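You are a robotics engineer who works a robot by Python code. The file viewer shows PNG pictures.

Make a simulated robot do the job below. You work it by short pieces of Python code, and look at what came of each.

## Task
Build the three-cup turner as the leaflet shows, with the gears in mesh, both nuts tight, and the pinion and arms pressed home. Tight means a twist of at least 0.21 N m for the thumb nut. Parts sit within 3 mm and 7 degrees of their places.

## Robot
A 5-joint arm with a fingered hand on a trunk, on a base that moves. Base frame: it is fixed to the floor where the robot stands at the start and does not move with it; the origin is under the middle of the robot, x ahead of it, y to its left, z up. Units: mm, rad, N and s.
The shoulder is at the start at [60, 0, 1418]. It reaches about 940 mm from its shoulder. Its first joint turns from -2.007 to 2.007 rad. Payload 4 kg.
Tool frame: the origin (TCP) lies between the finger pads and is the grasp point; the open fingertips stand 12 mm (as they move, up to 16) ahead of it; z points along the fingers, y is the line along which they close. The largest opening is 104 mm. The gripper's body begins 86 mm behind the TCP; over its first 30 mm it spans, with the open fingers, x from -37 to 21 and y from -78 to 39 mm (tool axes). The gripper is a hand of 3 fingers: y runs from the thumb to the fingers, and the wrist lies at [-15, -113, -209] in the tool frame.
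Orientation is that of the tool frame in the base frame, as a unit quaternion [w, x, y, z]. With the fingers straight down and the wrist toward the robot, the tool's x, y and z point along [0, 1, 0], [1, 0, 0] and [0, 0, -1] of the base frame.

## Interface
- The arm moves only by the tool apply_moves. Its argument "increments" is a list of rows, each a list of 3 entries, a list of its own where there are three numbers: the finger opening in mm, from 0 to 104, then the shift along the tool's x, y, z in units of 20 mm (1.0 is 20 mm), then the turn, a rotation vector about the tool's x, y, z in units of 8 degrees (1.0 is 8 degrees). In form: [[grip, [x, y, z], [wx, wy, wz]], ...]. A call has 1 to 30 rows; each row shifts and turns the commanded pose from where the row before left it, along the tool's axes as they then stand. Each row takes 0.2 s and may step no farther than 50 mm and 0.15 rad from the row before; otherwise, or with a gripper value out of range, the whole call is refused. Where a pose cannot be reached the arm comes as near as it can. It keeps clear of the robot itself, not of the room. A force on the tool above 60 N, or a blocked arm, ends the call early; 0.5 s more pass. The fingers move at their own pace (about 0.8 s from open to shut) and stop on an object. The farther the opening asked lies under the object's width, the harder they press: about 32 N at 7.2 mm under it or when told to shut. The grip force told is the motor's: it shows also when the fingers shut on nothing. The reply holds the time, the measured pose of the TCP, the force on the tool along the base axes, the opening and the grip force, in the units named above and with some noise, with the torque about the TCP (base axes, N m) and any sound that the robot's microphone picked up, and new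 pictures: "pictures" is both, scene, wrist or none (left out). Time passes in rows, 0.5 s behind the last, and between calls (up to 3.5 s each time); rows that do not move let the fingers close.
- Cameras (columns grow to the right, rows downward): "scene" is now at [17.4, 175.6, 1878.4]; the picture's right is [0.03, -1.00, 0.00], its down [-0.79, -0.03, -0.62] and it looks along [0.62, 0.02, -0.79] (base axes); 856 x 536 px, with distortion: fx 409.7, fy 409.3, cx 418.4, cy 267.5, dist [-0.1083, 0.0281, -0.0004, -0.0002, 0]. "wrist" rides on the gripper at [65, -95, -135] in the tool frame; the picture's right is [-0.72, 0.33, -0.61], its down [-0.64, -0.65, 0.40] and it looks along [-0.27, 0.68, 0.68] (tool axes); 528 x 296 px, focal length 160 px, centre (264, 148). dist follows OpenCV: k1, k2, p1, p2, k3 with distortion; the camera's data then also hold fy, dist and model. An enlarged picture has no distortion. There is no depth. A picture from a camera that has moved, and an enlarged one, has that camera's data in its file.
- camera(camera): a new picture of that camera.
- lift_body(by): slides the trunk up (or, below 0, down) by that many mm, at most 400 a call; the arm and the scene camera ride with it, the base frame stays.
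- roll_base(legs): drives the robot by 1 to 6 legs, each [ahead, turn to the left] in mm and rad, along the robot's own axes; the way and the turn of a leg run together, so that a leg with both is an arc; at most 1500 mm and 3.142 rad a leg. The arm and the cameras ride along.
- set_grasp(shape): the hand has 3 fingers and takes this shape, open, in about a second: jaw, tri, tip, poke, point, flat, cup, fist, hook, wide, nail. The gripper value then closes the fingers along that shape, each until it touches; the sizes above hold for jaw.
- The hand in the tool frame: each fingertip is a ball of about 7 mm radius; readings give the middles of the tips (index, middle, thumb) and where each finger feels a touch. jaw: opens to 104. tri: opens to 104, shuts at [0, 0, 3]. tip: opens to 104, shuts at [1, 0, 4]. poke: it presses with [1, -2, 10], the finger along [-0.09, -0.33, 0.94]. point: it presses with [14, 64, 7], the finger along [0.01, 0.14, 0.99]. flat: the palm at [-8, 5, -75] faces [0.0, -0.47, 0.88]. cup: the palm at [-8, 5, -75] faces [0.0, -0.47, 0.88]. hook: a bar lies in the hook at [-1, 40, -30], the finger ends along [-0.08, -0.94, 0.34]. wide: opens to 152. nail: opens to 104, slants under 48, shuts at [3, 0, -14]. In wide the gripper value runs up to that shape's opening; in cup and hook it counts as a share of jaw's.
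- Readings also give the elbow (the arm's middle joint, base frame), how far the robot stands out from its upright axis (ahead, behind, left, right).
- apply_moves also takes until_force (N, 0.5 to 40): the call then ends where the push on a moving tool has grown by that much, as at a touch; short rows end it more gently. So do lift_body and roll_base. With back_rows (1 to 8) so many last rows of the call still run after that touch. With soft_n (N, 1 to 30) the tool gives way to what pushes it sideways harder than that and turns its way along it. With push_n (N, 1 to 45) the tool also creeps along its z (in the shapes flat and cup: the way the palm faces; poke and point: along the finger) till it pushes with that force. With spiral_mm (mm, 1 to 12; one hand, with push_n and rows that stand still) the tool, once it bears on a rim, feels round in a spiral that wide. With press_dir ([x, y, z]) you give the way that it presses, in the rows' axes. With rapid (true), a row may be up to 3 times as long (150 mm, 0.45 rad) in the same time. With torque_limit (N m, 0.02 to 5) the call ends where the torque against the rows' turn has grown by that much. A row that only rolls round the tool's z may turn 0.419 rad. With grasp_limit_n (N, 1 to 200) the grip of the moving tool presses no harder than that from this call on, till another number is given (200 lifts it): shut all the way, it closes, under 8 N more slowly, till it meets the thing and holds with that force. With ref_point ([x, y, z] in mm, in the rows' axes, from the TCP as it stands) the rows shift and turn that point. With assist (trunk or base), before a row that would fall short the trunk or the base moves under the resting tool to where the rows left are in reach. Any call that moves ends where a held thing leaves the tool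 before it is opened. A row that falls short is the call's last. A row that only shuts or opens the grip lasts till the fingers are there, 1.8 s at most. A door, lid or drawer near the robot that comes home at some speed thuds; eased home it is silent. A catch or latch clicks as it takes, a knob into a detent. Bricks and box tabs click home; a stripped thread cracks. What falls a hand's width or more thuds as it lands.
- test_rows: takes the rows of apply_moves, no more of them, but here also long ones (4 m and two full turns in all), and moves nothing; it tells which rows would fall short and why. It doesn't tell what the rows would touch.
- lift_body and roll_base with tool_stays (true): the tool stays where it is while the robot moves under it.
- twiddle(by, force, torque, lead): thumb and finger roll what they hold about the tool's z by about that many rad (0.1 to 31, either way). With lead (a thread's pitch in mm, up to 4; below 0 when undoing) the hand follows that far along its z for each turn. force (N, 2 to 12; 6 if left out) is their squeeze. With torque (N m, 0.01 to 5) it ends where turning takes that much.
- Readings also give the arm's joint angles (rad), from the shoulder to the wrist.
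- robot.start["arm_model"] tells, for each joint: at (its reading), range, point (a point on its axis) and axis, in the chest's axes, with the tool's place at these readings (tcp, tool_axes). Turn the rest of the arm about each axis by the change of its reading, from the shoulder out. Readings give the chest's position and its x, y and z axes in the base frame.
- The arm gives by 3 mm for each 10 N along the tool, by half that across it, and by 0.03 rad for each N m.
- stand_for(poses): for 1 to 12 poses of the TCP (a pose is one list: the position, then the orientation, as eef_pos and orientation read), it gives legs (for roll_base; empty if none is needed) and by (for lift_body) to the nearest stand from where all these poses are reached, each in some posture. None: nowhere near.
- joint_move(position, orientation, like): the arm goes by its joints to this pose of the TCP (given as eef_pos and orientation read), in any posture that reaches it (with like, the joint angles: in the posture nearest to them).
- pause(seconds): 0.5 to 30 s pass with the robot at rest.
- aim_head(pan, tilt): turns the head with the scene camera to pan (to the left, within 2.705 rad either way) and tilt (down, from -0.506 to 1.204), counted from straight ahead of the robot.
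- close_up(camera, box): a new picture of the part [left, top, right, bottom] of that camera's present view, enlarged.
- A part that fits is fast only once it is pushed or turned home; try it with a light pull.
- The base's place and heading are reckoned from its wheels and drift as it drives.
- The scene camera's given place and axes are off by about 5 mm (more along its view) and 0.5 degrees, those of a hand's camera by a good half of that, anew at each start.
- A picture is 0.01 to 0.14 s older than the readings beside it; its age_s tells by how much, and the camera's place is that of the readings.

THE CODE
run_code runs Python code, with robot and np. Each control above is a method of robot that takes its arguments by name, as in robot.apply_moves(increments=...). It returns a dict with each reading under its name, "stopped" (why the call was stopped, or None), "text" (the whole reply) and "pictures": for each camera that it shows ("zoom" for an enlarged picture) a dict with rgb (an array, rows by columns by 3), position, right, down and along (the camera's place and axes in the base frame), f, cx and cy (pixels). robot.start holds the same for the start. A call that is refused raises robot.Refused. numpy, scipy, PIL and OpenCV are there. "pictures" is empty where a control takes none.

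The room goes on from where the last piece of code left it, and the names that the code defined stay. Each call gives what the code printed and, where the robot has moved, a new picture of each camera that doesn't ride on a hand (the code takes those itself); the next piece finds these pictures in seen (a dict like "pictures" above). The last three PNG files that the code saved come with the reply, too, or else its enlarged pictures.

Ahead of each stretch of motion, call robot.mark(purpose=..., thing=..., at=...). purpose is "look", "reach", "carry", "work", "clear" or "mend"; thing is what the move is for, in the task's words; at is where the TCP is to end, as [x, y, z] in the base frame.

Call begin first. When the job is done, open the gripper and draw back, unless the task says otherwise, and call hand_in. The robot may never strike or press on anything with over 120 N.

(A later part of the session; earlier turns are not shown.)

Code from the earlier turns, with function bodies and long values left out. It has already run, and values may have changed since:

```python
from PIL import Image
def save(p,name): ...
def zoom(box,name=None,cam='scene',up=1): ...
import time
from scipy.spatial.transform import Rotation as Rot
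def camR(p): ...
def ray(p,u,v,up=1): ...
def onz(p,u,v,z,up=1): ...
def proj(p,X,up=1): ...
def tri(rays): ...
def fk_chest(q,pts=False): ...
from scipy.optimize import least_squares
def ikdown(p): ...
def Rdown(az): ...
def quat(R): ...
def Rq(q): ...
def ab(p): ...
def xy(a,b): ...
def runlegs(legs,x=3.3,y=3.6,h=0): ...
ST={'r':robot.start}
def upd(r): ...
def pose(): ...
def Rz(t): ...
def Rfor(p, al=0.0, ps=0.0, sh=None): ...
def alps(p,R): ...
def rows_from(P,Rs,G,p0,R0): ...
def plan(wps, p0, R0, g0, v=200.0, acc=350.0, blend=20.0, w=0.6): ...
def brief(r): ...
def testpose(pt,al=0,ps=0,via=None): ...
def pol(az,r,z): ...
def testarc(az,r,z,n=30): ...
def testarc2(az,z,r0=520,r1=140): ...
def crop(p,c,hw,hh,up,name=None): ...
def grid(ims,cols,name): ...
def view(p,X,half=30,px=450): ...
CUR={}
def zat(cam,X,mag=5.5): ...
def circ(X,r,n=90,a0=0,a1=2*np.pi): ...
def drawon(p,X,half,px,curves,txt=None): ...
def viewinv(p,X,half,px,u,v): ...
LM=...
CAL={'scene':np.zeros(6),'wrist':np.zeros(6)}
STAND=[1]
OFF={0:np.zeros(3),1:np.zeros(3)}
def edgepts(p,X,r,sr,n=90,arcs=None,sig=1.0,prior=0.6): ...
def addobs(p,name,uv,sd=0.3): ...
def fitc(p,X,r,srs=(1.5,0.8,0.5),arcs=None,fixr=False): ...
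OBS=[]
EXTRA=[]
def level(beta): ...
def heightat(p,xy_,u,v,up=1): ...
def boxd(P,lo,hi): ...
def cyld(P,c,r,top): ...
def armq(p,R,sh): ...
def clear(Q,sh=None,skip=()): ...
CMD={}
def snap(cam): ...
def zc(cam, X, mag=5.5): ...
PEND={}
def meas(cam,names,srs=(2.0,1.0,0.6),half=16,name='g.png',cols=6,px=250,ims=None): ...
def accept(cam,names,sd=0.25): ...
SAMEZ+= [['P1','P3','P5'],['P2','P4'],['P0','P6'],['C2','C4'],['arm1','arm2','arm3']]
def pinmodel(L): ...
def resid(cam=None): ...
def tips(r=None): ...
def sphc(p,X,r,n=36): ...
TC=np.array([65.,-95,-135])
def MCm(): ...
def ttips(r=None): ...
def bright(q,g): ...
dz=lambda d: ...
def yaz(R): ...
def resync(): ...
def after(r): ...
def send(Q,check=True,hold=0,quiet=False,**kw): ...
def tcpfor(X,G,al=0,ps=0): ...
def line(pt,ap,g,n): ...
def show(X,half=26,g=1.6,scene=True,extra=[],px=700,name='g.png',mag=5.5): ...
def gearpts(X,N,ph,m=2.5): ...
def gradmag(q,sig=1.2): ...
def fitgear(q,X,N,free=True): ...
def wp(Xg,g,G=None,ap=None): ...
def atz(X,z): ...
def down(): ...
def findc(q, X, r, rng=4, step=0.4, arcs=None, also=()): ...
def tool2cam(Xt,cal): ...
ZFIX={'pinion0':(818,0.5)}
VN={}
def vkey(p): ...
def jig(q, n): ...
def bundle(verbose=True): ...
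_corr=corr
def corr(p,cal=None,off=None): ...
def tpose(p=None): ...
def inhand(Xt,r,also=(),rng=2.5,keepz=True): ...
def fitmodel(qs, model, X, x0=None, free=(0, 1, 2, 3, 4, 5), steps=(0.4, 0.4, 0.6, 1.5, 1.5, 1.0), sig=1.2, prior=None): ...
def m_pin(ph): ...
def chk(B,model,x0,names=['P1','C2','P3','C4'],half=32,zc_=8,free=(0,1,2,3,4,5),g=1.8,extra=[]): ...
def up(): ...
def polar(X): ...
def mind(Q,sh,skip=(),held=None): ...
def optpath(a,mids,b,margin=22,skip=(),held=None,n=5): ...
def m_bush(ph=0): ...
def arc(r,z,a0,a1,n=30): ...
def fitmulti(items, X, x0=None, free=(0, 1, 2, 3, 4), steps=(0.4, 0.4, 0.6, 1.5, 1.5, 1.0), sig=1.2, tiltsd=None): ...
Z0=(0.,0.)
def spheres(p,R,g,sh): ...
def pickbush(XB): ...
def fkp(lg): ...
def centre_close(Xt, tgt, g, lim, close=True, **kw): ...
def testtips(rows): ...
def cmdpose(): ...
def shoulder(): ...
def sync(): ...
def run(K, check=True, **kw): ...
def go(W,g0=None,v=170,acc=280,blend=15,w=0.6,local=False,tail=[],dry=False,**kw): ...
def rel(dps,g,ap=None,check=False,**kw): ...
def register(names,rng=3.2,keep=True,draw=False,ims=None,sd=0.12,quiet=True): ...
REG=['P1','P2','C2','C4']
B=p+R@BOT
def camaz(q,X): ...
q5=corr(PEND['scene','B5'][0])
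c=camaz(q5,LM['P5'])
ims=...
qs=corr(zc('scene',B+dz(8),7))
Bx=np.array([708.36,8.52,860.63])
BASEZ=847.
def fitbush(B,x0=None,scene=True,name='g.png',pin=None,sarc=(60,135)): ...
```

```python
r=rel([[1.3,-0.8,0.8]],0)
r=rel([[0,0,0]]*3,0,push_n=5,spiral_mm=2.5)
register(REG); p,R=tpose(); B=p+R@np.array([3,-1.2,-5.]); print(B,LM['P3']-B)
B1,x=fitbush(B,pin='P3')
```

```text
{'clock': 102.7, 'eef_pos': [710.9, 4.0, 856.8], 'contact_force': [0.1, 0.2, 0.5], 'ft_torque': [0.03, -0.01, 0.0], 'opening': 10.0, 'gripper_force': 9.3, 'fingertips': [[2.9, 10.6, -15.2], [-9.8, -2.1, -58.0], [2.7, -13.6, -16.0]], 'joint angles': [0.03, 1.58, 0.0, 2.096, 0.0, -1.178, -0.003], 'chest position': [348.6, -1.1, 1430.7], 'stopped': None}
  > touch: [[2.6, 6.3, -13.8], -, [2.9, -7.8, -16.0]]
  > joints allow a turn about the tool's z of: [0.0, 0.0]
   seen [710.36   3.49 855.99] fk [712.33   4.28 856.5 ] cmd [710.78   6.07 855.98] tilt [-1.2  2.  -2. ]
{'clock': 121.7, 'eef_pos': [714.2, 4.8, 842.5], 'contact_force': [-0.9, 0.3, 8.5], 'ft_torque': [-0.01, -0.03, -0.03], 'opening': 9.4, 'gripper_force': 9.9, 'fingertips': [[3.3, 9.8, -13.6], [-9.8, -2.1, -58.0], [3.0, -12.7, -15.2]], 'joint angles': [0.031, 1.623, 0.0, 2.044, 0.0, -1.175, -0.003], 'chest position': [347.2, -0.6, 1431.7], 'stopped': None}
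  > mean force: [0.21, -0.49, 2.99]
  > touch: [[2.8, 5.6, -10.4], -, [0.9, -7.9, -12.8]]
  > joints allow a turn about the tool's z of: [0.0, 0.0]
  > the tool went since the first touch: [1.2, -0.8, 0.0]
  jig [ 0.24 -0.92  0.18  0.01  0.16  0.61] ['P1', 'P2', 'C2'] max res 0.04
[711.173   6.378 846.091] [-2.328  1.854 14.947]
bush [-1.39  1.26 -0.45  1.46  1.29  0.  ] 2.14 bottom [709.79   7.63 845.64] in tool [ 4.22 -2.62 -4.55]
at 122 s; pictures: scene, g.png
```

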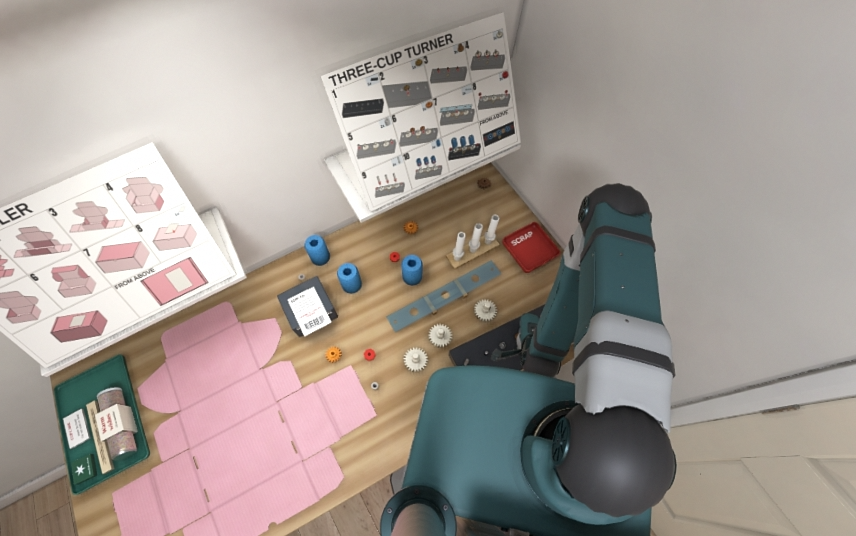

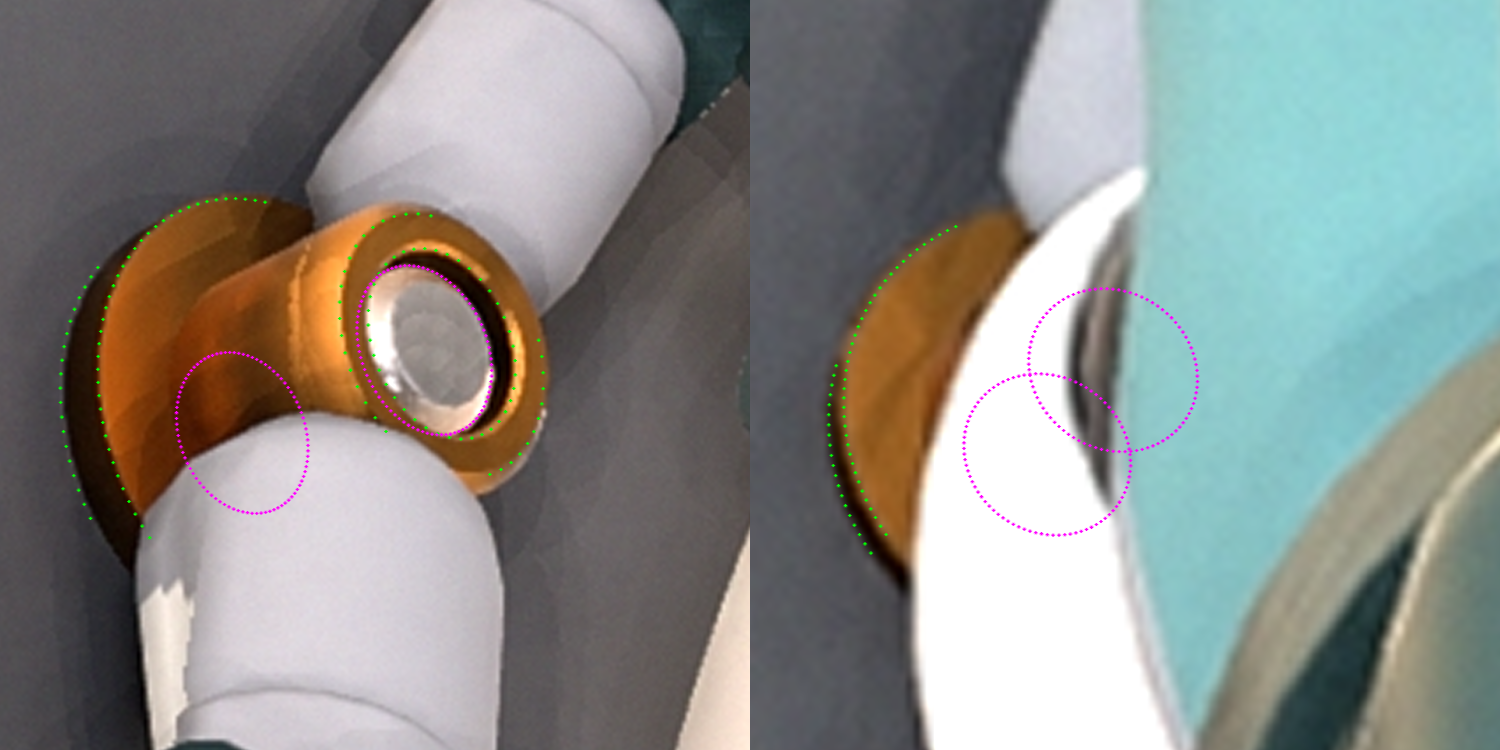

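```python
def camframe(key,X):
    p_=[o[0] for o in OBS if vkey(o[0])==key][0]; q=corr(p_); return camR(q)@(np.array(X)-q['position'])
def cam2tool(c,cal):
    k=cal['wrist']; M=MCm(); pos=TC+M.T@k[:3]; R=(M.T@Rot.from_rotvec(k[3:]/1000).as_matrix()).T; return pos+R.T@c
keys=list(dict.fromkeys(vkey(o[0]) for o in OBS if o[0]['cam']=='wrist'))
for i,k in enumerate(keys):
    p_=[o[0] for o in OBS if vkey(o[0])==k][0]; t,R_=tpose(p_); print(i,t.round(1),[o[1] for o in OBS if vkey(o[0])==k])
```

```text
0 [625.9 182.2 956.4] ['big2', 'big3', 'nutB', 'idlerB', 'foam1', 'foam2', 'foam3', 'hole1', 'pinion0']
1 [278.6 182.8 956.5] ['nutB', 'spacerB', 'bushB', 'idlerB', 'big2']
2 [792.5 229.3 963.6] ['foam2', 'foam3', 'idlerA', 'pinion0', 'big1', 'foam1', 'bushA']
3 [792.9 228.8 964.5] ['foam3', 'idlerA']
4 [1072.1  336.2  851.6] ['pinion0', 'idlerA']
5 [1100.2  345.2  817.9] ['pinion0']
6 [779.1  93.2 889.4] ['big1', 'big3', 'P4', 'C4', 'P5', 'foam3']
7 [674.7 -23.  864.2] ['P1', 'P2', 'C2', 'P3', 'P4', 'C4', 'big1']
8 [674.9 -22.5 842.3] ['P1', 'C2', 'P3', 'C4']
9 [674.6 -22.2 840.9] ['P1', 'C2', 'P3', 'C4']
10 [675.2 -22.8 846.2] ['P1', 'C2', 'P3', 'C4']
11 [674.7 -22.7 841.3] ['P1', 'C2', 'P3', 'C4']
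12 [1084.4  286.7  816.9] ['idlerA']
13 [1088.9  287.4  798.3] ['idlerA']
14 [1089.   287.6  796.4] ['idlerA']
15 [773.9 -70.  865.4] ['P4', 'C4', 'P3', 'big1']
16 [773.3 -69.7 856.7] ['P4', 'C4', 'P3', 'big1']
17 [774.3 -70.4 842.7] ['P4', 'C4', 'P3']
18 [495.2 280.  815.5] ['spacerB', 'idlerB']
19 [491.9 279.5 799.9] ['spacerB', 'idlerB']
20 [491.7 279.6 795.5] ['spacerB', 'idlerB']
21 [493.8 276.1 796.2] ['spacerB', 'idlerB']
22 [494.3 276.7 796.3] ['spacerB', 'idlerB']
23 [711.1   2.5 864.7] ['P1', 'P2', 'C2', 'C4']
24 [710.    6.  860.6] ['P1', 'P2', 'C2', 'C4']
25 [709.1   5.9 856.2] ['P1', 'P2', 'C2', 'C4']
26 [709.4   5.2 855.4] ['P1', 'P2', 'C2', 'C4']
27 [712.3   3.3 841.1] ['P1', 'P2', 'C2']
at 122 s; pictures: none, as the robot has not moved
```

```python
TOBS3=[(camframe(keys[8],LM['CM']),np.array([2.8,-0.6,-6.7]),np.array([.7,.7,.7])),
       (camframe(keys[17],atz(LM['P5'],855)),np.array([2.6,-1.2,-12.]),np.array([.6,.6,3])),
       (camframe(keys[27],atz(LM['P3'],847)),np.array([2.6,-1.1,-4.3]),np.array([.6,.6,.6]))]
for c,Xt,sd in TOBS3: print(cam2tool(c,CAL).round(2),Xt)
import inspect
class _Hook:
    def __init__(s): s.cal=None
_tool2cam=tool2cam
def bundle(verbose=False):
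    names=sorted({o[1] for o in OBS}); ix={n:i for i,n in enumerate(names)}; st=[s for s in OFF if s!=STAND[0]]
    groups={}
    for j,o in enumerate(OBS): groups.setdefault(vkey(o[0]),[]).append(j)
    wv=[k for k in groups if k[0]=='wrist']; n0=12+3*len(st); n1=n0+6*len(wv)
    def unpack(x):
        cal={'scene':x[:6],'wrist':x[6:12]}; off={s:x[12+3*i:15+3*i] for i,s in enumerate(st)}; off[STAND[0]]=np.zeros(3)
        return cal,off,dict(zip(wv,x[n0:n1].reshape(-1,6))),x[n1:].reshape(-1,3)
    N=np.array([camR(o[0])@ray(o[0],*o[2])[1] for o in OBS]); N=N[:,:2]/N[:,2:]; SD=np.array([o[3] for o in OBS]); LI=np.array([ix[o[1]] for o in OBS]); cache={}
    def res(x):
        cal,off,vn,X=unpack(x); out=np.zeros((len(OBS),2))
        for k,js in groups.items():
            key=(k,cal[k[0]].tobytes(),off[k[1]].tobytes(),vn[k].tobytes() if k in vn else 0)
            if key not in cache:
                q=_corr(OBS[js[0]][0],cal,off)
                if k in vn: q=jig(q,vn[k])
                cache[key]=(q['position'],np.array([q['right'],q['down'],q['along']]).T)
            pos,Rm=cache[key]; c=(X[LI[js]]-pos)@Rm
            out[js]=(c[:,:2]/c[:,2:]-N[js])*c[:,2:]*(c[:,2:]/np.linalg.norm(c,axis=1)[:,None])
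        return out
    def f(x):
        cal,off,vn,X=unpack(x); r=[(res(x)/SD[:,None]).ravel(),cal['scene']/np.array([5,5,9,9,9,9]),cal['wrist']/np.array([3,3,5,5,5,5])]
        for s in st: r.append(off[s]/np.array([15,15,20]))
        for n in vn.values(): r.append(n/np.array([.9,.9,.9,2,2,2]))
        for g in SAMEZ:
            zz=np.array([X[ix[n],2] for n in g if n in ix])
            if len(zz)>1: r.append((zz-zz.mean())/0.15)
        L={n:X[i] for n,i in ix.items()}
        for fn in EXTRA: r.append(np.atleast_1d(fn(L)))
        for n,(z,sd) in ZFIX.items(): r.append([(L[n][2]-z)/sd])
        for c,Xt,sd in TOBS3: r.append((cam2tool(c,cal)-Xt)/sd)
        r.append((X-X0).ravel()/40); return np.concatenate(r)
    X0=np.array([LM[n] for n in names],float)
    s=least_squares(f,np.r_[CAL['scene'],CAL['wrist'],np.concatenate([OFF[s] for s in st]),np.concatenate([VN.get(k,np.zeros(6)) for k in wv]),X0.ravel()],loss='soft_l1',f_scale=2.5,max_nfev=15)
    cal,off,vn,X=unpack(s.x); sd=np.sqrt(np.diag(np.linalg.pinv(s.jac.T@s.jac))); c2,o2,_,SX=unpack(sd); R_=res(s.x)
    CAL.update(cal); OFF.update(off); VN.update(vn)
    for n,i in ix.items(): LM[n]=X[i]
    print('scene',cal['scene'].round(1),c2['scene'].round(1)); print('wrist',cal['wrist'].round(2),c2['wrist'].round(2)); print('off',{k:v.round(1) for k,v in off.items()},'rms',np.sqrt((R_**2).mean()))
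    if verbose:
        for n,i in ix.items(): print(n,X[i].round(2),round(float(np.linalg.norm(R_[LI==i],axis=1).max()),2))
OBS[:]=[(p_,{'bushA':'bushA0','bushB':'bushB0'}.get(n,n),uv,sd) for p_,n,uv,sd in OBS]; LM['bushA0']=LM['bushA'];LM['bushB0']=LM['bushB']; SAMEZ.append(['bushA0','bushB0'])
t0=time.time(); bundle(True); print(time.time()-t0)
for c,Xt,sd in TOBS3: print(cam2tool(c,CAL).round(2),Xt)
```

```text
[ 2.47 -1.21 -7.43] [ 2.8 -0.6 -6.7]
[  3.68  -2.2  -11.81] [  2.6  -1.2 -12. ]
[ 4.79 -3.58 -5.92] [ 2.6 -1.1 -4.3]
scene [ 0.  -4.2  4.6  5.   2.6  2.2] [0.7 0.6 0.7 0.5 0.6 0.9]
wrist [-1.07 -1.06  2.7   0.9  -4.24 -6.93] [0.43 0.36 0.37 1.1  1.23 1.26]
off {0: array([1.2, 0.9, 3.5]), 1: array([0., 0., 0.])} rms 0.07073837729559992
C2 [678.24  46.66 849.29] 0.13
C4 [742.11 -30.27 849.29] 0.15
CM [675.56 -20.56 849.26] 0.1
P0 [609.1  129.88 885.14] 0.04
P1 [646.29  85.13 860.37] 0.14
P2 [678.23  46.67 863.37] 0.15
P3 [710.17   8.2  860.35] 0.09
P4 [742.11 -30.26 863.38] 0.04
P5 [774.07 -68.73 860.41] 0.13
P6 [ 811.25 -113.47  885.15] 0.08
PM [675.56 -20.55 864.25] 0.11
arm1 [918.61 212.51 940.38] 0.09
arm2 [956.78 173.05 940.38] 0.0
arm3 [995.18 133.76 940.38] 0.0
big1 [779.26 103.34 849.17] 0.15
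big2 [598.59 256.87 849.13] 0.32
big3 [678.39 208.93 849.13] 0.11
bushA0 [1089.29  286.21  815.76] 0.26
bushB0 [492.44 279.28 815.78] 0.42
foam1 [825.57 605.86 888.67] 0.25
foam2 [764.17 487.52 888.66] 0.18
foam3 [830.89 326.19 888.68] 0.12
hole1 [722.76 293.33 818.83] 0.02
idlerA [988.47 371.66 816.49] 0.12
idlerB [558.17 471.56 816.52] 0.54
nutA [876.06 390.85 816.74] 0.03
nutB [580.28 377.42 816.74] 0.18
pinion0 [1100.14  349.13  818.  ] 0.2
spacerA [745.08 630.66 820.27] 0.11
spacerB [505.08 340.27 820.27] 0.36
3.349027156829834
[ 1.92  0.24 -6.42] [ 2.8 -0.6 -6.7]
[  3.13  -0.75 -10.8 ] [  2.6  -1.2 -12. ]
[ 4.23 -2.13 -4.91] [ 2.6 -1.1 -4.3]
at 122 s; pictures: none, as the robot has not moved
```

```python
BASEZ=846.3; T=799.5; LM['bushC']=np.array([453.9,192.,814.7])
robot.mark(purpose='clear',thing='bush',at=[713,3,875])
r=rel([[0,0,2],[0,0,0]],[0,24])
p,R=tpose(); X=LM['bushC']; GN=np.array([2.5,-1.2,-14.2]); end=wp(atz(X,824),26,ap=Z0)
robot.mark(purpose='reach',thing='bush',at=[float(v) for v in end[:3]])
W=[list(p+dz(30))+[0,0,24],list(pol(25,280,900))+[0,0,26],list(pol(48,235,885))+[0,0,26],list(pol(67,208,838))+[0,0,26],list(np.array(end[:3])+dz(8))+[0,0,26],end]
r=go(W,g0=24)
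w=CUR['wrist']; Image.fromarray(w['rgb']).resize((1584,888),Image.LANCZOS).save('w.png')
register(['spacerB','nutB','idlerB'],draw=True,quiet=False)
q=corr(zc('wrist',X)); Xi,r1,e1=findc(q,X,4.45,also=[(6.3,0)],rng=4); print(Xi,r1,e1)
q=show(X-dz(6),half=25,mag=5,scene=False,extra=[(circ(Xi,4.55),(0,255,255)),(circ(Xi-dz(12),11),(0,255,255))]); p,R=tpose(); print(p,R.T@(Xi-p))
```

```text
{'clock': 123.2, 'eef_pos': [714.1, 4.7, 842.4], 'contact_force': [0.3, 0.4, -0.5], 'ft_torque': [0.07, 0.0, 0.0], 'opening': 24.3, 'gripper_force': 0.0, 'fingertips': [[1.8, 18.6, -12.8], [-9.4, -4.1, -48.0], [2.0, -19.8, -14.6]], 'joint angles': [0.03, 1.621, 0.0, 2.046, 0.0, -1.171, -0.003], 'chest position': [347.0, -1.6, 1430.3], 'stopped': None}
  > joints allow a turn about the tool's z of: [0.0, 0.0]
   seen [713.33   3.92 840.8 ] fk [712.19   3.68 841.17] cmd [712.61   4.61 840.82] tilt [-2.6 -1.3  2.9]
16 ({'table': (40.8, 15, 15), 'P0': (13.5, 7, 15), 'pinion': (2.1, 0, 17)}, 356, 421)
{'clock': 126.7, 'eef_pos': [457.1, 191.7, 810.8], 'contact_force': [0.8, 0.8, 1.0], 'ft_torque': [0.05, 0.01, -0.02], 'opening': 25.8, 'gripper_force': 0.1, 'fingertips': [[2.0, 19.9, -12.2], [-8.6, -3.4, -46.7], [1.4, -21.4, -15.5]], 'joint angles': [-1.243, 1.873, 0.0, 2.066, 0.0, -1.445, -0.002], 'chest position': [347.0, -1.5, 1430.3], 'stopped': None}
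  > joints allow a turn about the tool's z of: [0.0, 0.0]
   seen [456.93 192.5  810.87] fk [457.05 191.47 810.17] cmd [456.65 192.34 809.8 ] tilt [-0.1 -3.  -2.4]
  spacerB [0.24 0.37] r 8.96 e 0.04 
  nutB [-0.02  2.44] r 4.10 e 0.10 
  idlerB [-0.2  -0.59] r 9.02 e 0.05 
  drop nutB
  jig [-0.21 -0.43 -0.19  1.7  -0.63  0.47] ['spacerB', 'idlerB'] max res 0.04
[454.986 191.023 814.7  ] 4.470031547064389 0.0866638855719474
[456.737 192.098 810.639] [ 1.3   -1.57  -4.069]
at 127 s; pictures: scene, w.png, reg.png, g.png
```

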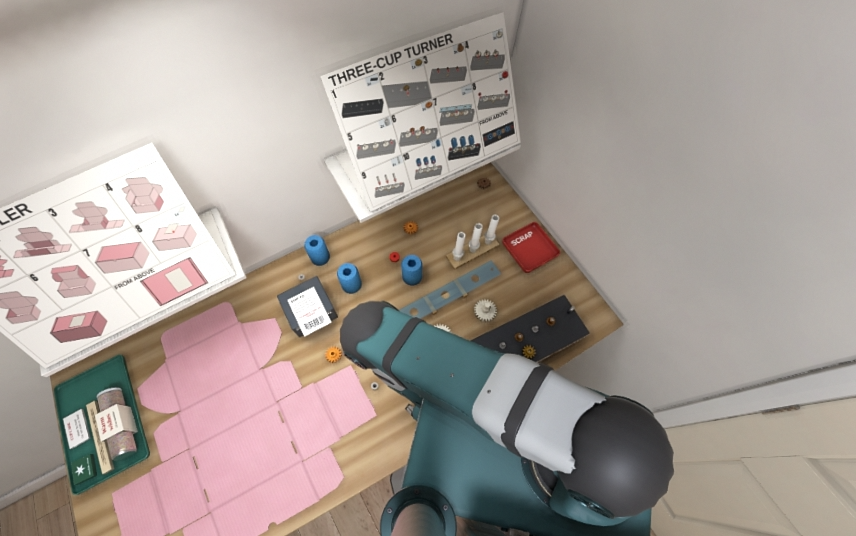

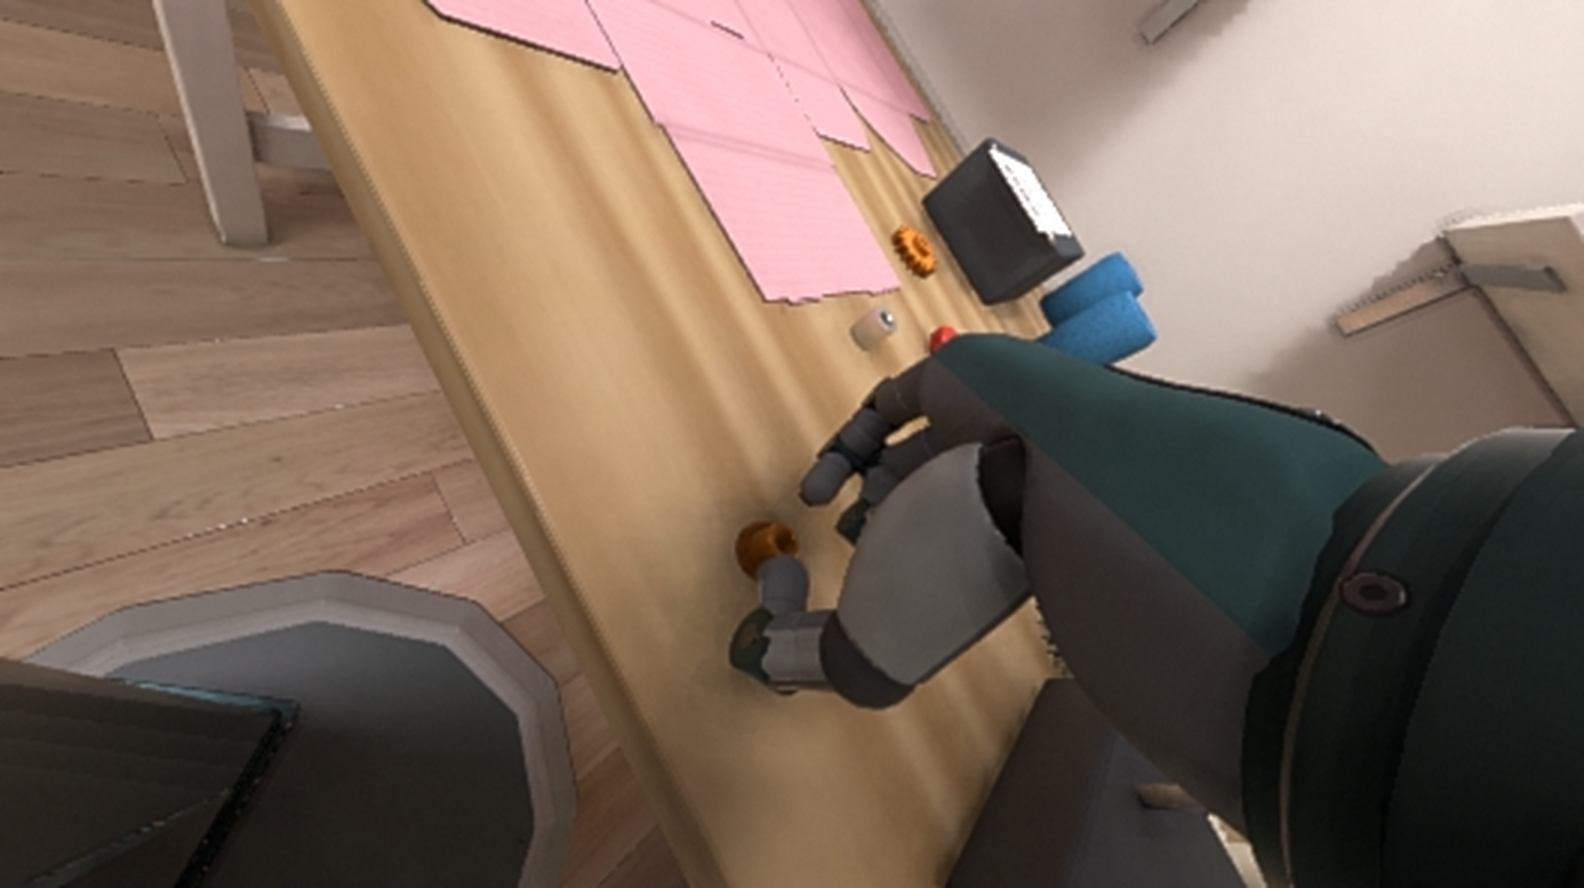

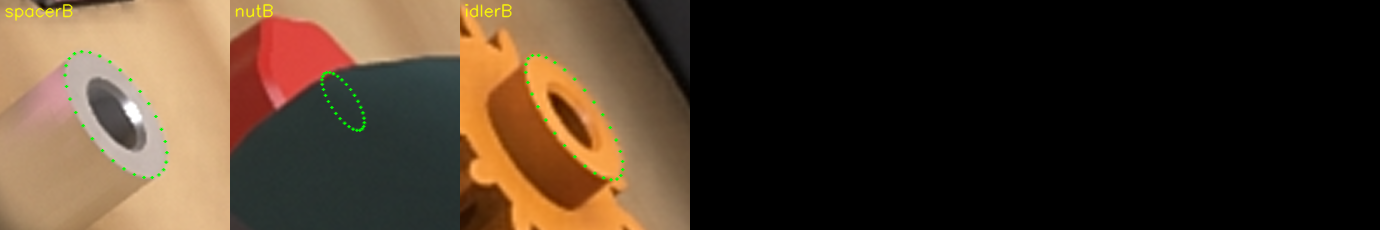

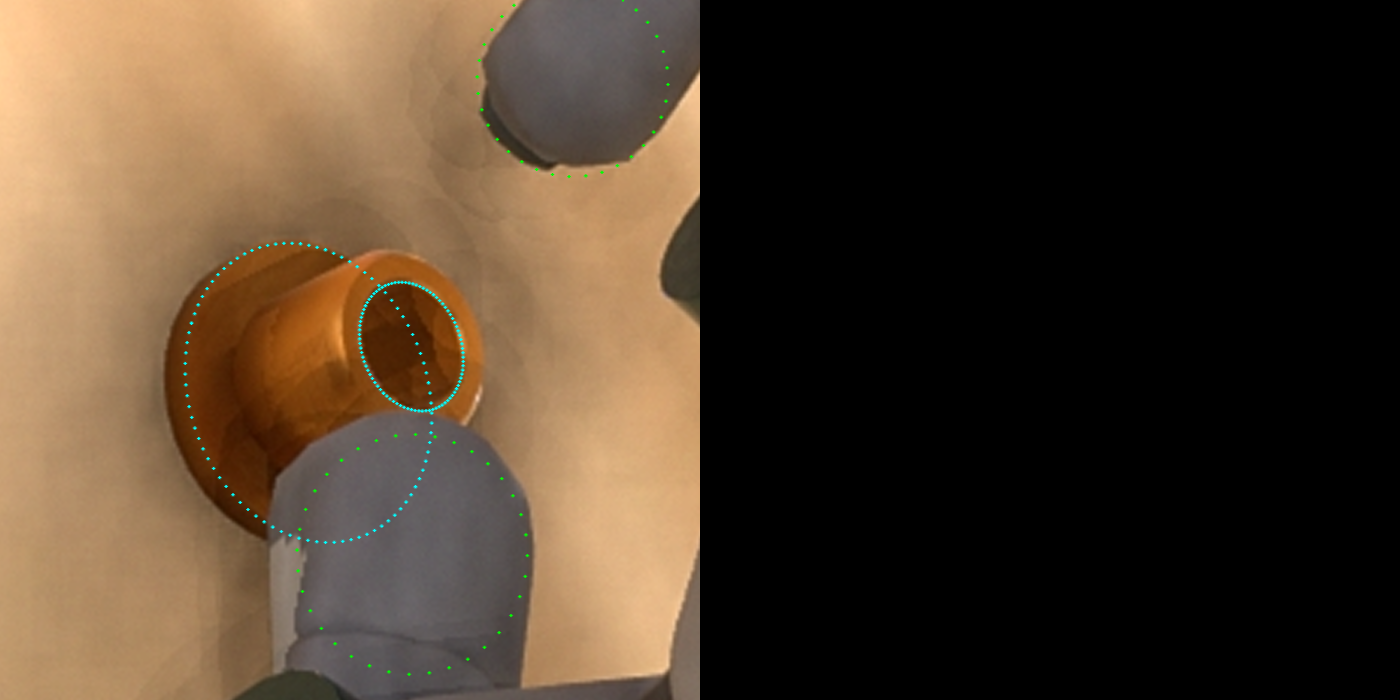

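```python
p,R=tpose(); tg=Xi-R@np.array([2.6,-1.0,-18]); d=tg-p; d[2]=796.7-(p[2]+fkp(ST['r'])[2]+ST['r']['eef_pos'][2])/3; print(d)
r=rel([d*k for k in (0.15,0.3,0.3,0.18,0.07)],26)
register(['spacerB','idlerB']); q=corr(zc('wrist',Xi)); X2,r1,e1=findc(q,Xi,4.45,also=[(6.3,0)],rng=3); print(X2,r1,e1)
q=show(Xi-dz(6),half=25,mag=5,scene=False,extra=[(circ(X2,4.55),(0,255,255)),(circ(X2-dz(12),11),(0,255,255))]); p,R=tpose(); print(p,R.T@(X2-p))
```

```text
[  1.098  -0.936 -13.836]
{'clock': 128.0, 'eef_pos': [459.0, 192.6, 794.4], 'contact_force': [-0.6, -0.4, -0.7], 'ft_torque': [0.01, 0.02, -0.02], 'opening': 25.8, 'gripper_force': 0.1, 'fingertips': [[2.0, 19.9, -12.2], [-8.6, -3.4, -46.7], [1.4, -21.4, -15.5]], 'joint angles': [-1.239, 1.908, 0.0, 2.012, 0.0, -1.428, -0.005], 'chest position': [346.9, -1.4, 1430.3], 'stopped': None}
  > joints allow a turn about the tool's z of: [0.0, 0.0]
   seen [456.97 192.72 796.08] fk [458.04 191.89 795.21] cmd [457.64 191.32 795.61] tilt [ 2.4 -3.4  2.6]
  jig [ 0.65 -0.8  -0.56 -0.07  0.11 -0.6 ] ['spacerB', 'idlerB'] max res 0.02
[454.711 190.942 814.7  ] 4.346194110319199 0.020443324447407762
[457.594 191.912 795.517] [  2.369  -1.788 -19.194]
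at 128 s; pictures: scene, g.png
```

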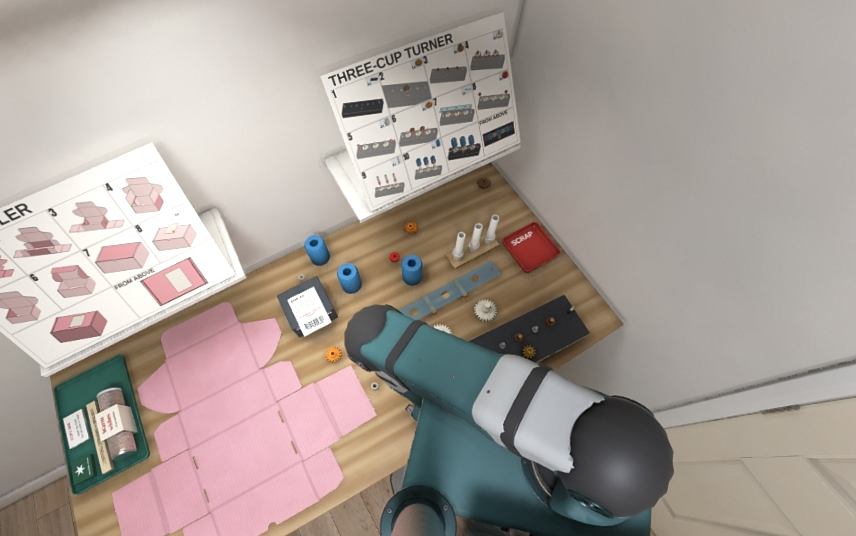

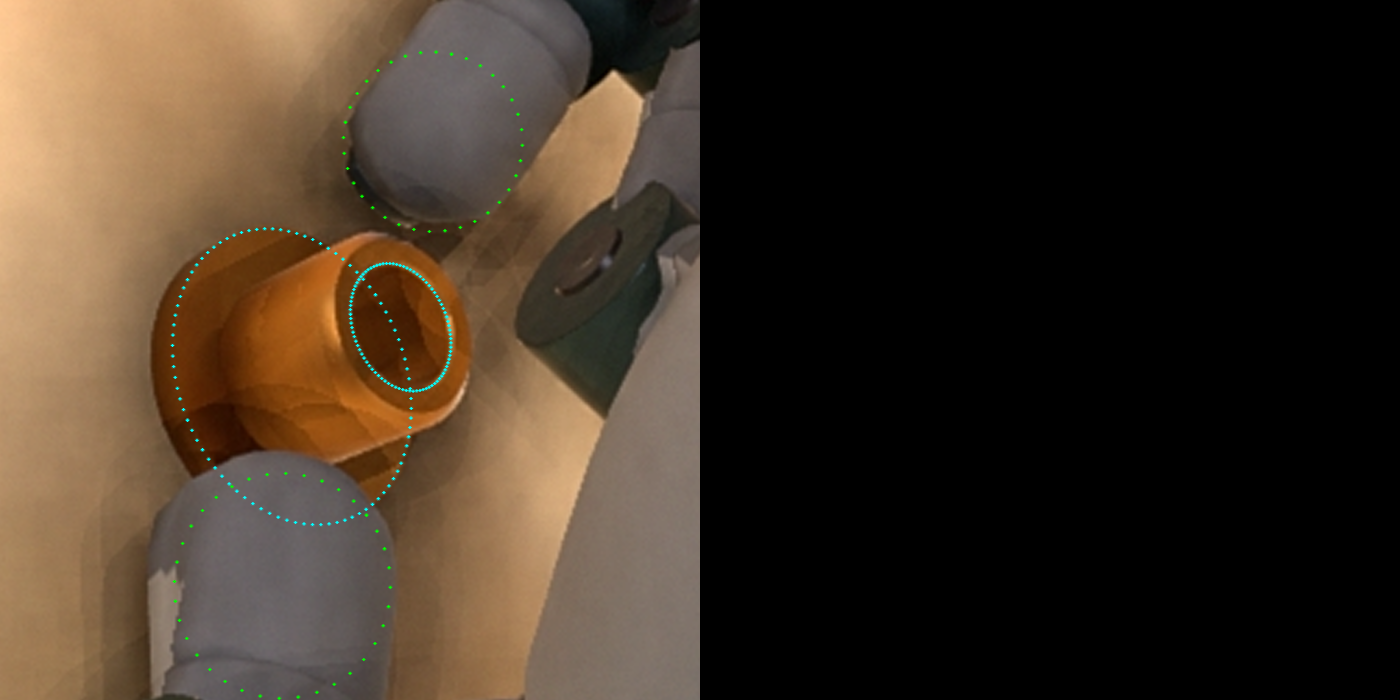

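```python
s=snap('scene'); Image.fromarray(s['rgb']).resize((1712,1072),Image.LANCZOS).save('s.png')
w=snap('wrist'); Image.fromarray(w['rgb']).resize((1056,592),Image.LANCZOS).save('w.png')
register(['spacerB','idlerB','nutB'],quiet=False)
print(tpose()[0], fkp(ST['r']), cmdpose())
show(np.array([454.7,190.9,808]))
```

```text
spacerB [0.03 2.04] r 9.02 e 0.02 
  idlerB [0.22 2.72] r 9.18 e 0.06 
  nutB [-0.23  1.53] r 4.12 e 0.02 
  jig [ 0.66 -0.89 -0.48 -1.15 -2.17 -0.45] ['spacerB', 'idlerB', 'nutB'] max res 0.11
[457.654 191.81  795.656] [458.042 191.893 795.209] (array([457.646, 191.284, 795.451]), array([[-0.945,  0.326,  0.   ],
       [ 0.326,  0.945,  0.   ],
       [ 0.   ,  0.   , -1.   ]]), np.float64(1.1433957130409453))
at 128 s; pictures: scene, s.png, w.png, g.png
```

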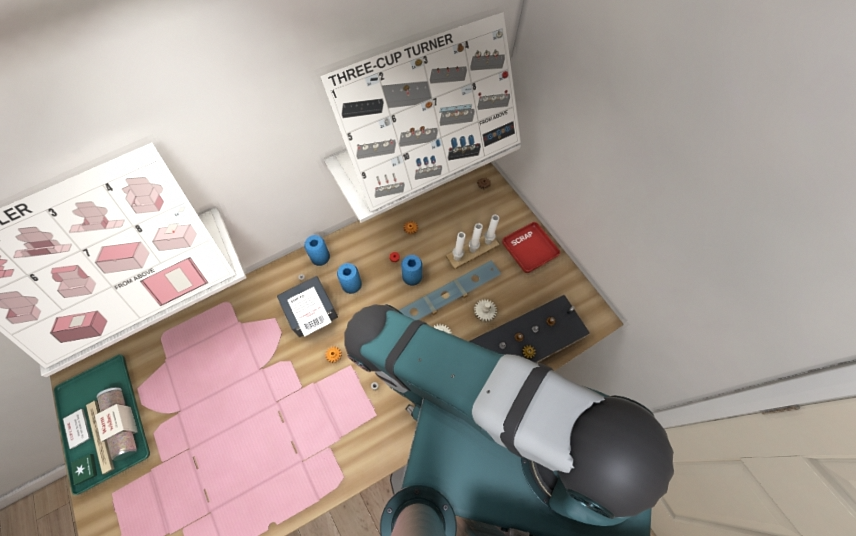

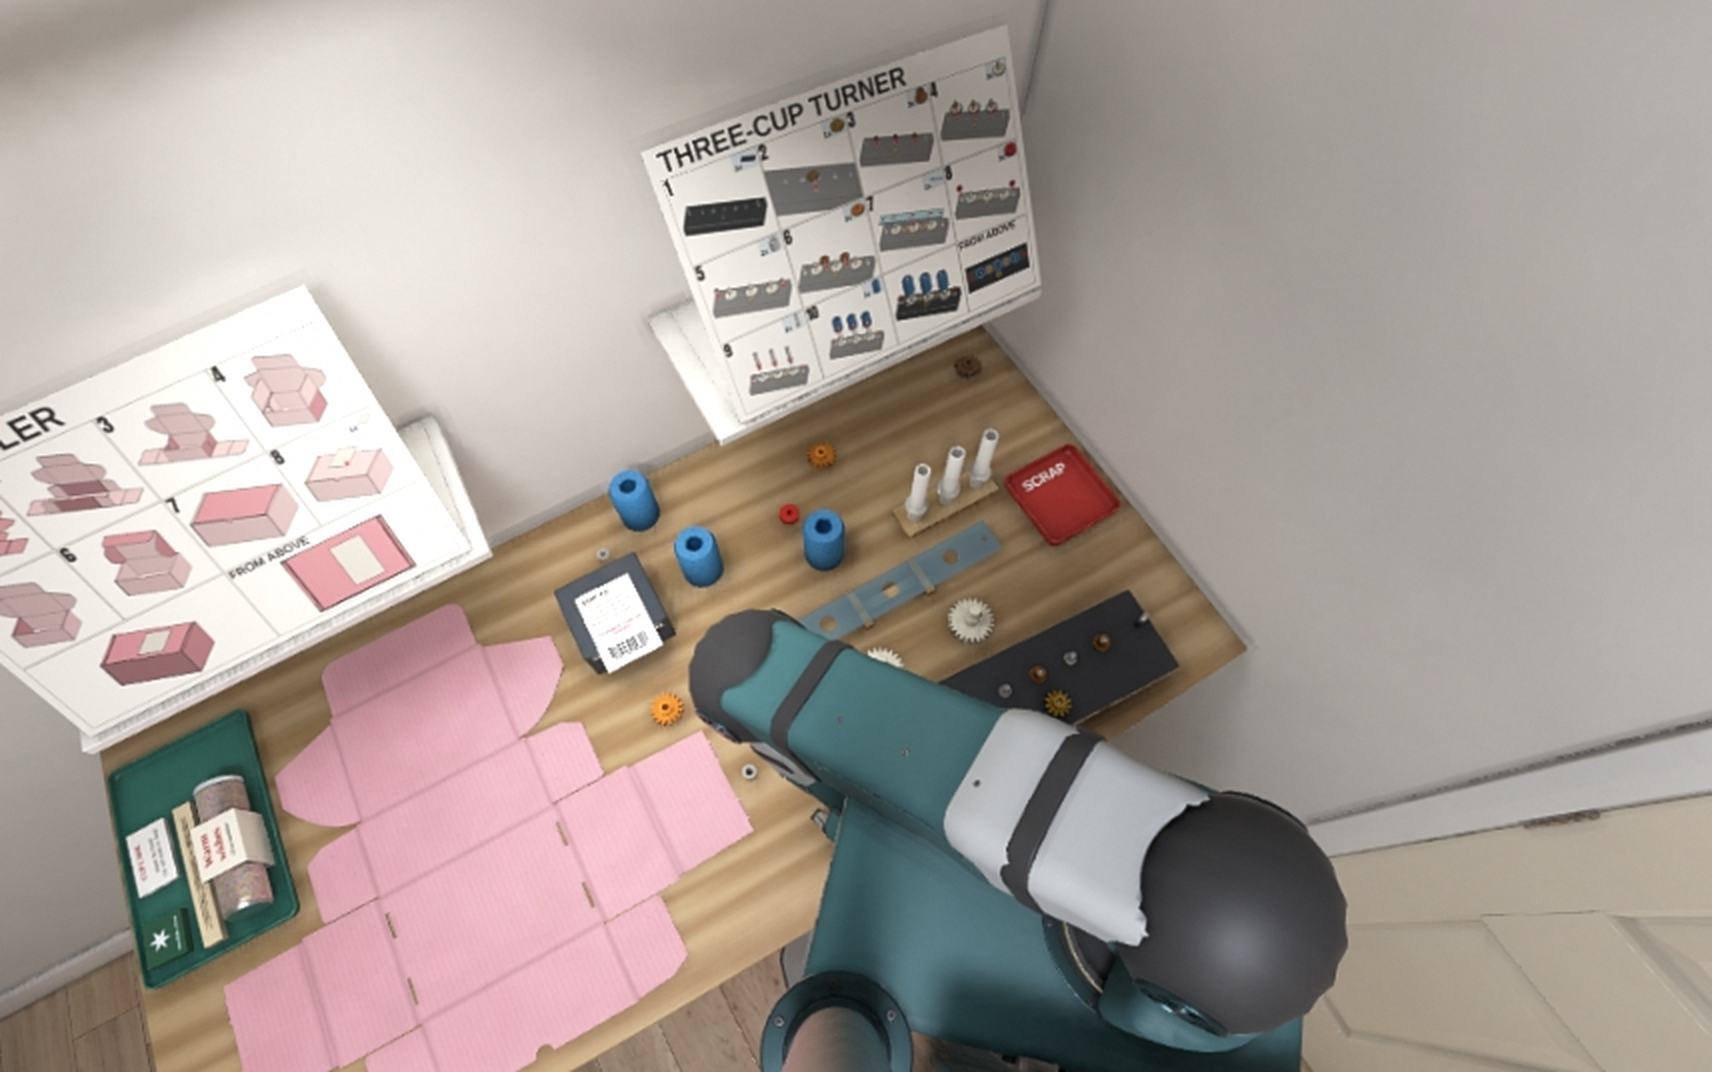

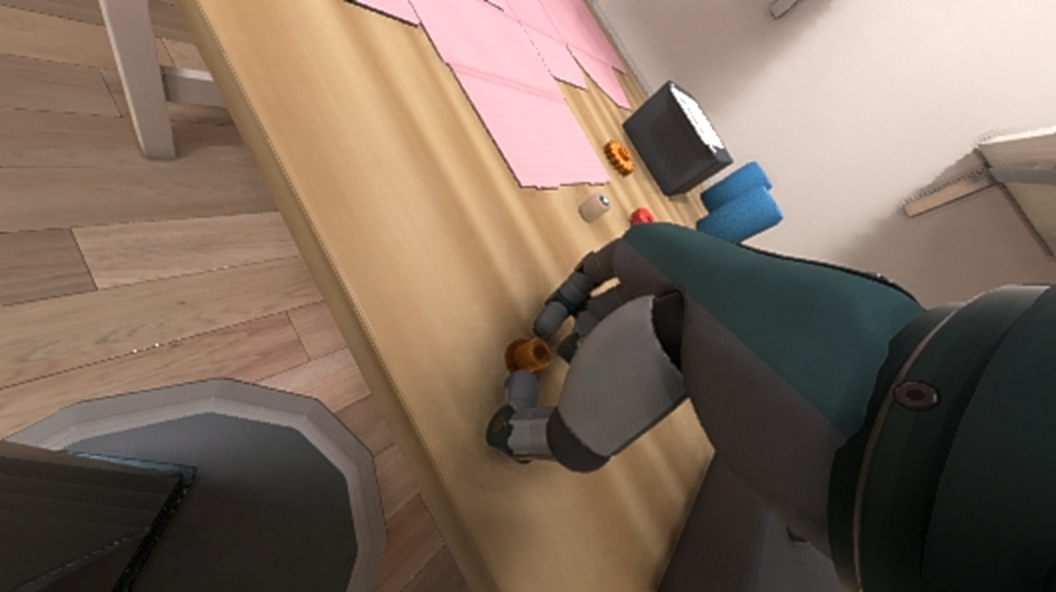

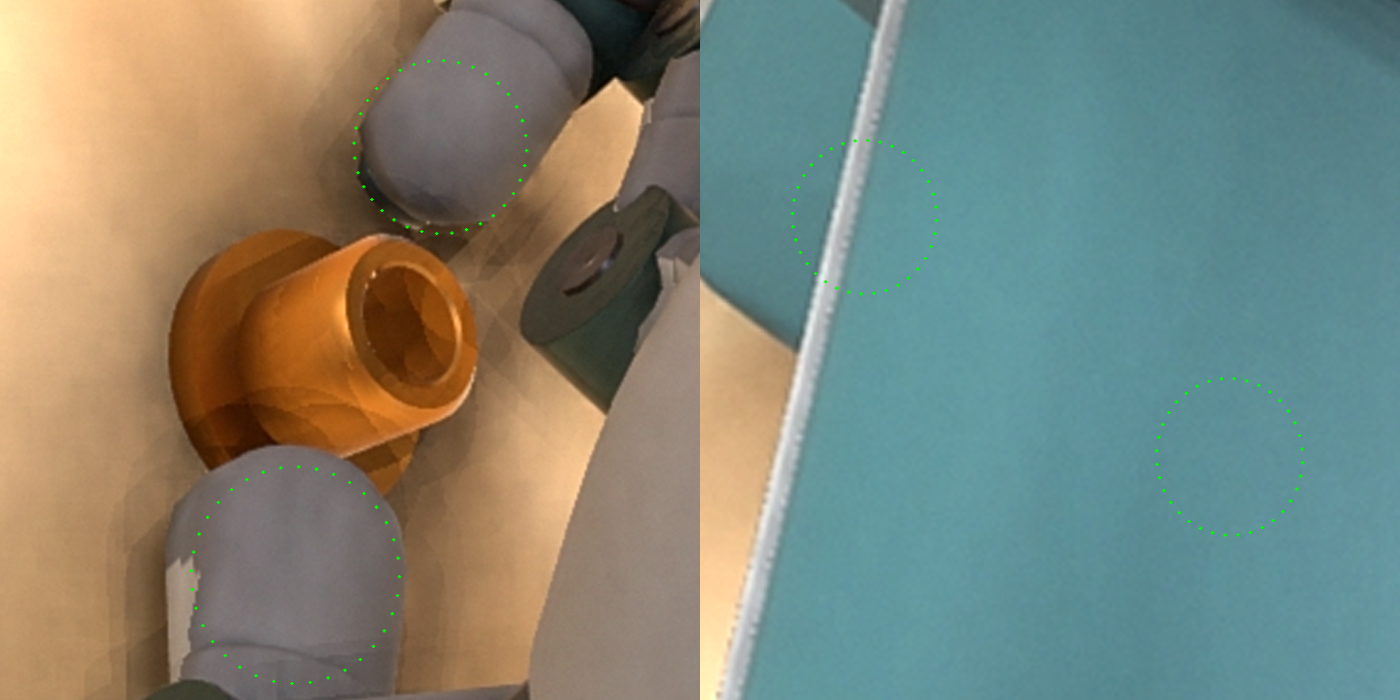

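```python
r=rel([[0,0,1.6],[0,0,0],[0,0,0]],[24,22,0],grasp_limit_n=10)
print(r['text'])
register(['spacerB','idlerB','nutB'])
print(tpose()[0])
B,x=fitbush(np.array([454.7,190.9,799.6]),scene=False)
```

```text
{'clock': 130.3, 'eef_pos': [459.4, 193.5, 797.1], 'contact_force': [0.0, 0.2, 0.0], 'ft_torque': [0.01, 0.01, 0.01], 'opening': 8.5, 'gripper_force': 9.9, 'fingertips': [[2.5, 10.3, -14.4], [-9.4, -3.9, -55.6], [3.1, -13.2, -15.7]], 'joint angles': [-1.237, 1.904, 0.0, 2.018, 0.0, -1.429, -0.005], 'chest position': [346.9, -1.5, 1430.3], 'stopped': None}
  > mean force: [0.19, 0.14, 0.28]
  > touch: [[2.2, 5.6, -12.3], -, [3.0, -7.6, -14.2]]
  > joints allow a turn about the tool's z of: [0.0, 0.0]
   seen [457.33 192.   797.26] fk [458.37 191.59 796.79] cmd [457.65 191.28 797.05] tilt [ 0.7 -5.5  1.6]
clock: 130.3
eef_pos: [459.4, 193.5, 797.1]
orientation: [0.002, 0.164, 0.987, 0.002]
contact_force: [0.0, 0.2, 0.0]
mean force: [0.19, 0.14, 0.28]
ft_torque: [0.01, 0.01, 0.01]
opening: 8.5
gripper_force: 9.9
shape: nail
fingertips: [[2.5, 10.3, -14.4], [-9.4, -3.9, -55.6], [3.1, -13.2, -15.7]]
touch: [[2.2, 5.6, -12.3], -, [3.0, -7.6, -14.2]]
joint angles: [-1.237, 1.904, 0.0, 2.018, 0.0, -1.429, -0.005]
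elbow: [505.9, 289.8, 1283.6]
joints allow a turn about the tool's z of: [0.0, 0.0]
trunk travel left (down, up): [-944.0, 46.0]
robot x, y, heading: [344.3, 3.0, 0.001]
stands out: [286.0, 286.0, 373.0, 326.0]
chest position: [346.9, -1.5, 1430.3]
chest axes: [[1.0, -0.0009, 0.0], [0.0009, 1.0, -0.0001], [0.0, 0.0001, 1.0]]
head pan, tilt: [0.251, 1.119]
  jig [ 0.59 -0.32 -0.1  -0.47 -1.8  -0.16] ['spacerB', 'idlerB', 'nutB'] max res 0.08
[457.94  191.662 797.198]
bush [ 0.43  0.64  0.   -3.11  2.92  0.  ] 1.12 bottom [455.13 191.54 799.6 ] in tool [ 2.6  -1.03 -2.42]
at 130 s; pictures: scene, g.png
```

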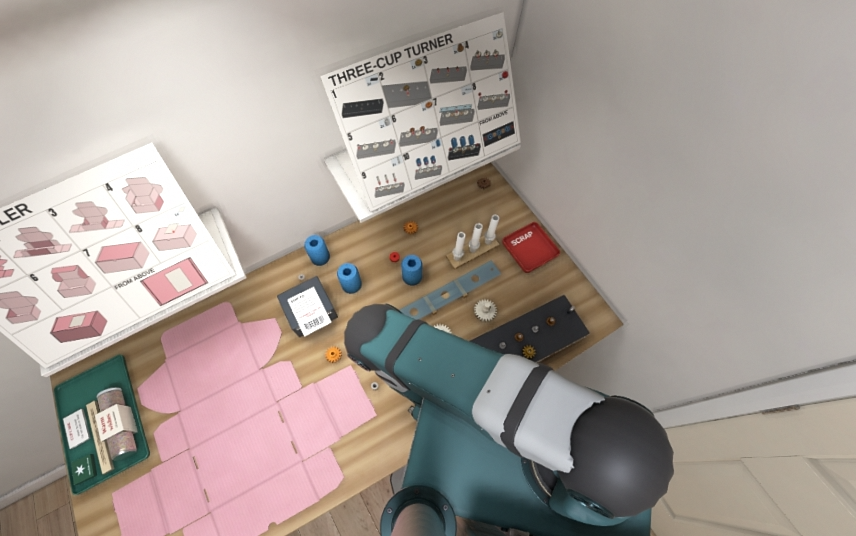

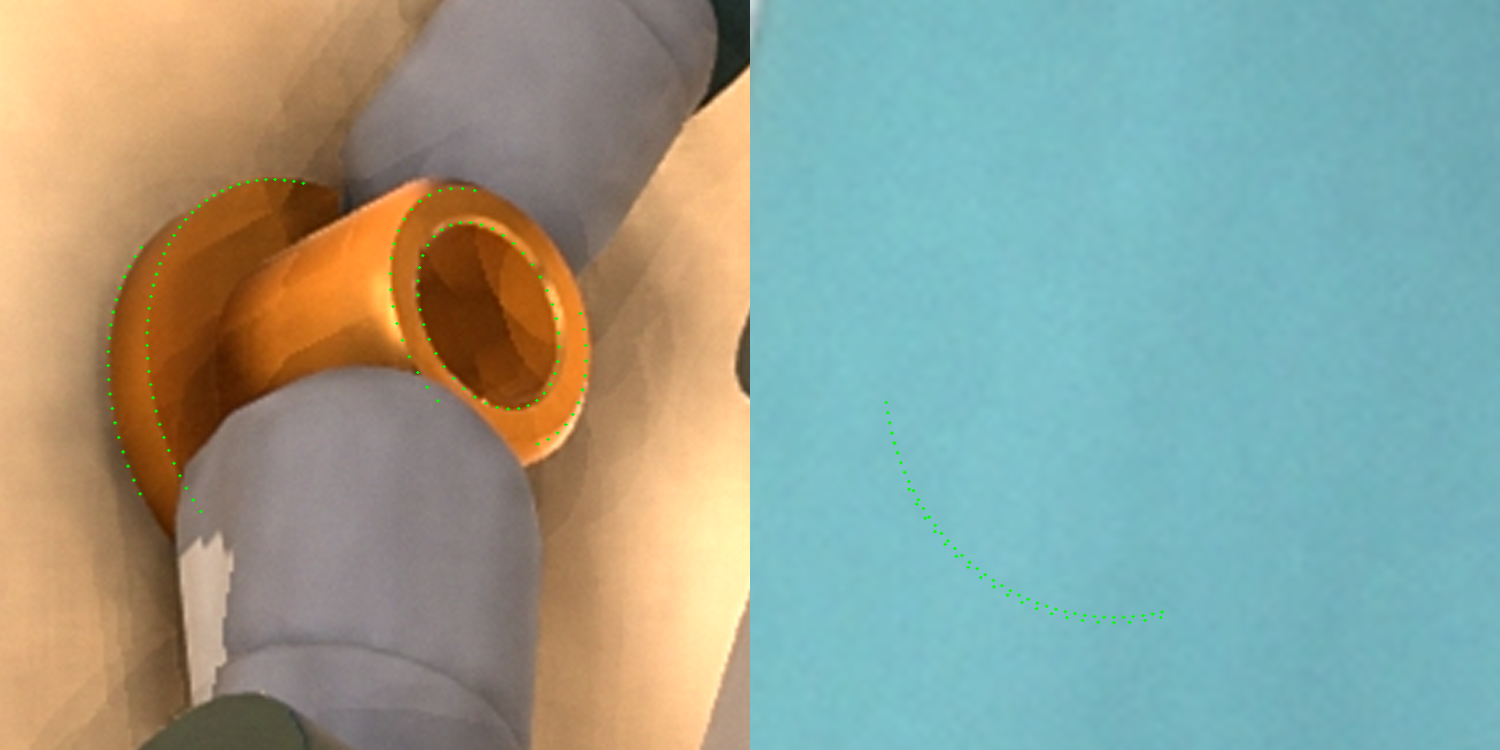

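```python
BOT=np.array([2.6,-1.03,-2.5])
end=wp(atz(LM['P1'],869),0,G=BOT)
print(polar(tpose()[0]),polar(end[:3]))
p0=tpose()[0]
W=[list(p0+[2,-2,22])+[0,0,0],list(pol(58,195,850))+[0,0,0],list(pol(38,195,880))+[0,0,0],list(pol(22,228,888))+[0,0,0],list(np.array(end[:3])+[-2,0,12])+[0,0,0],end]
Q=go(W,dry=True,blend=12)
print(mind(Q,shoulder(),held=[[2.6,-1,-4,11]]).min(0).round(0))
Rs=[Rfor(k[:3],k[3],k[4]) for k in Q]; print(robot.test_rows(increments=rows_from(Q[:,:3],Rs,Q[:,5],CMD['pc'],CMD['Rc']))['text'][:300])
```

```text
(np.float64(75.27729508397455), np.float64(199.2585703697709)) (np.float64(19.231302124534952), np.float64(254.91213443679067))
13 ({'table': (33.1, 0, 15), 'P0': (16.5, 8, 1)}, 350, 427)
[291. 219. 339. 410. 244. 266. 293. 469. 337. 236.  21.  95.  83. 105.  17. 215. 314.  82.  95.]
every row is in reach
fingertips at the last pose, as now bent (base frame): [[657.0, 89.0, 880.0], [647.0, 73.0, 922.0], [635.0, 82.0, 882.0]]
at 130 s; pictures: scene
```

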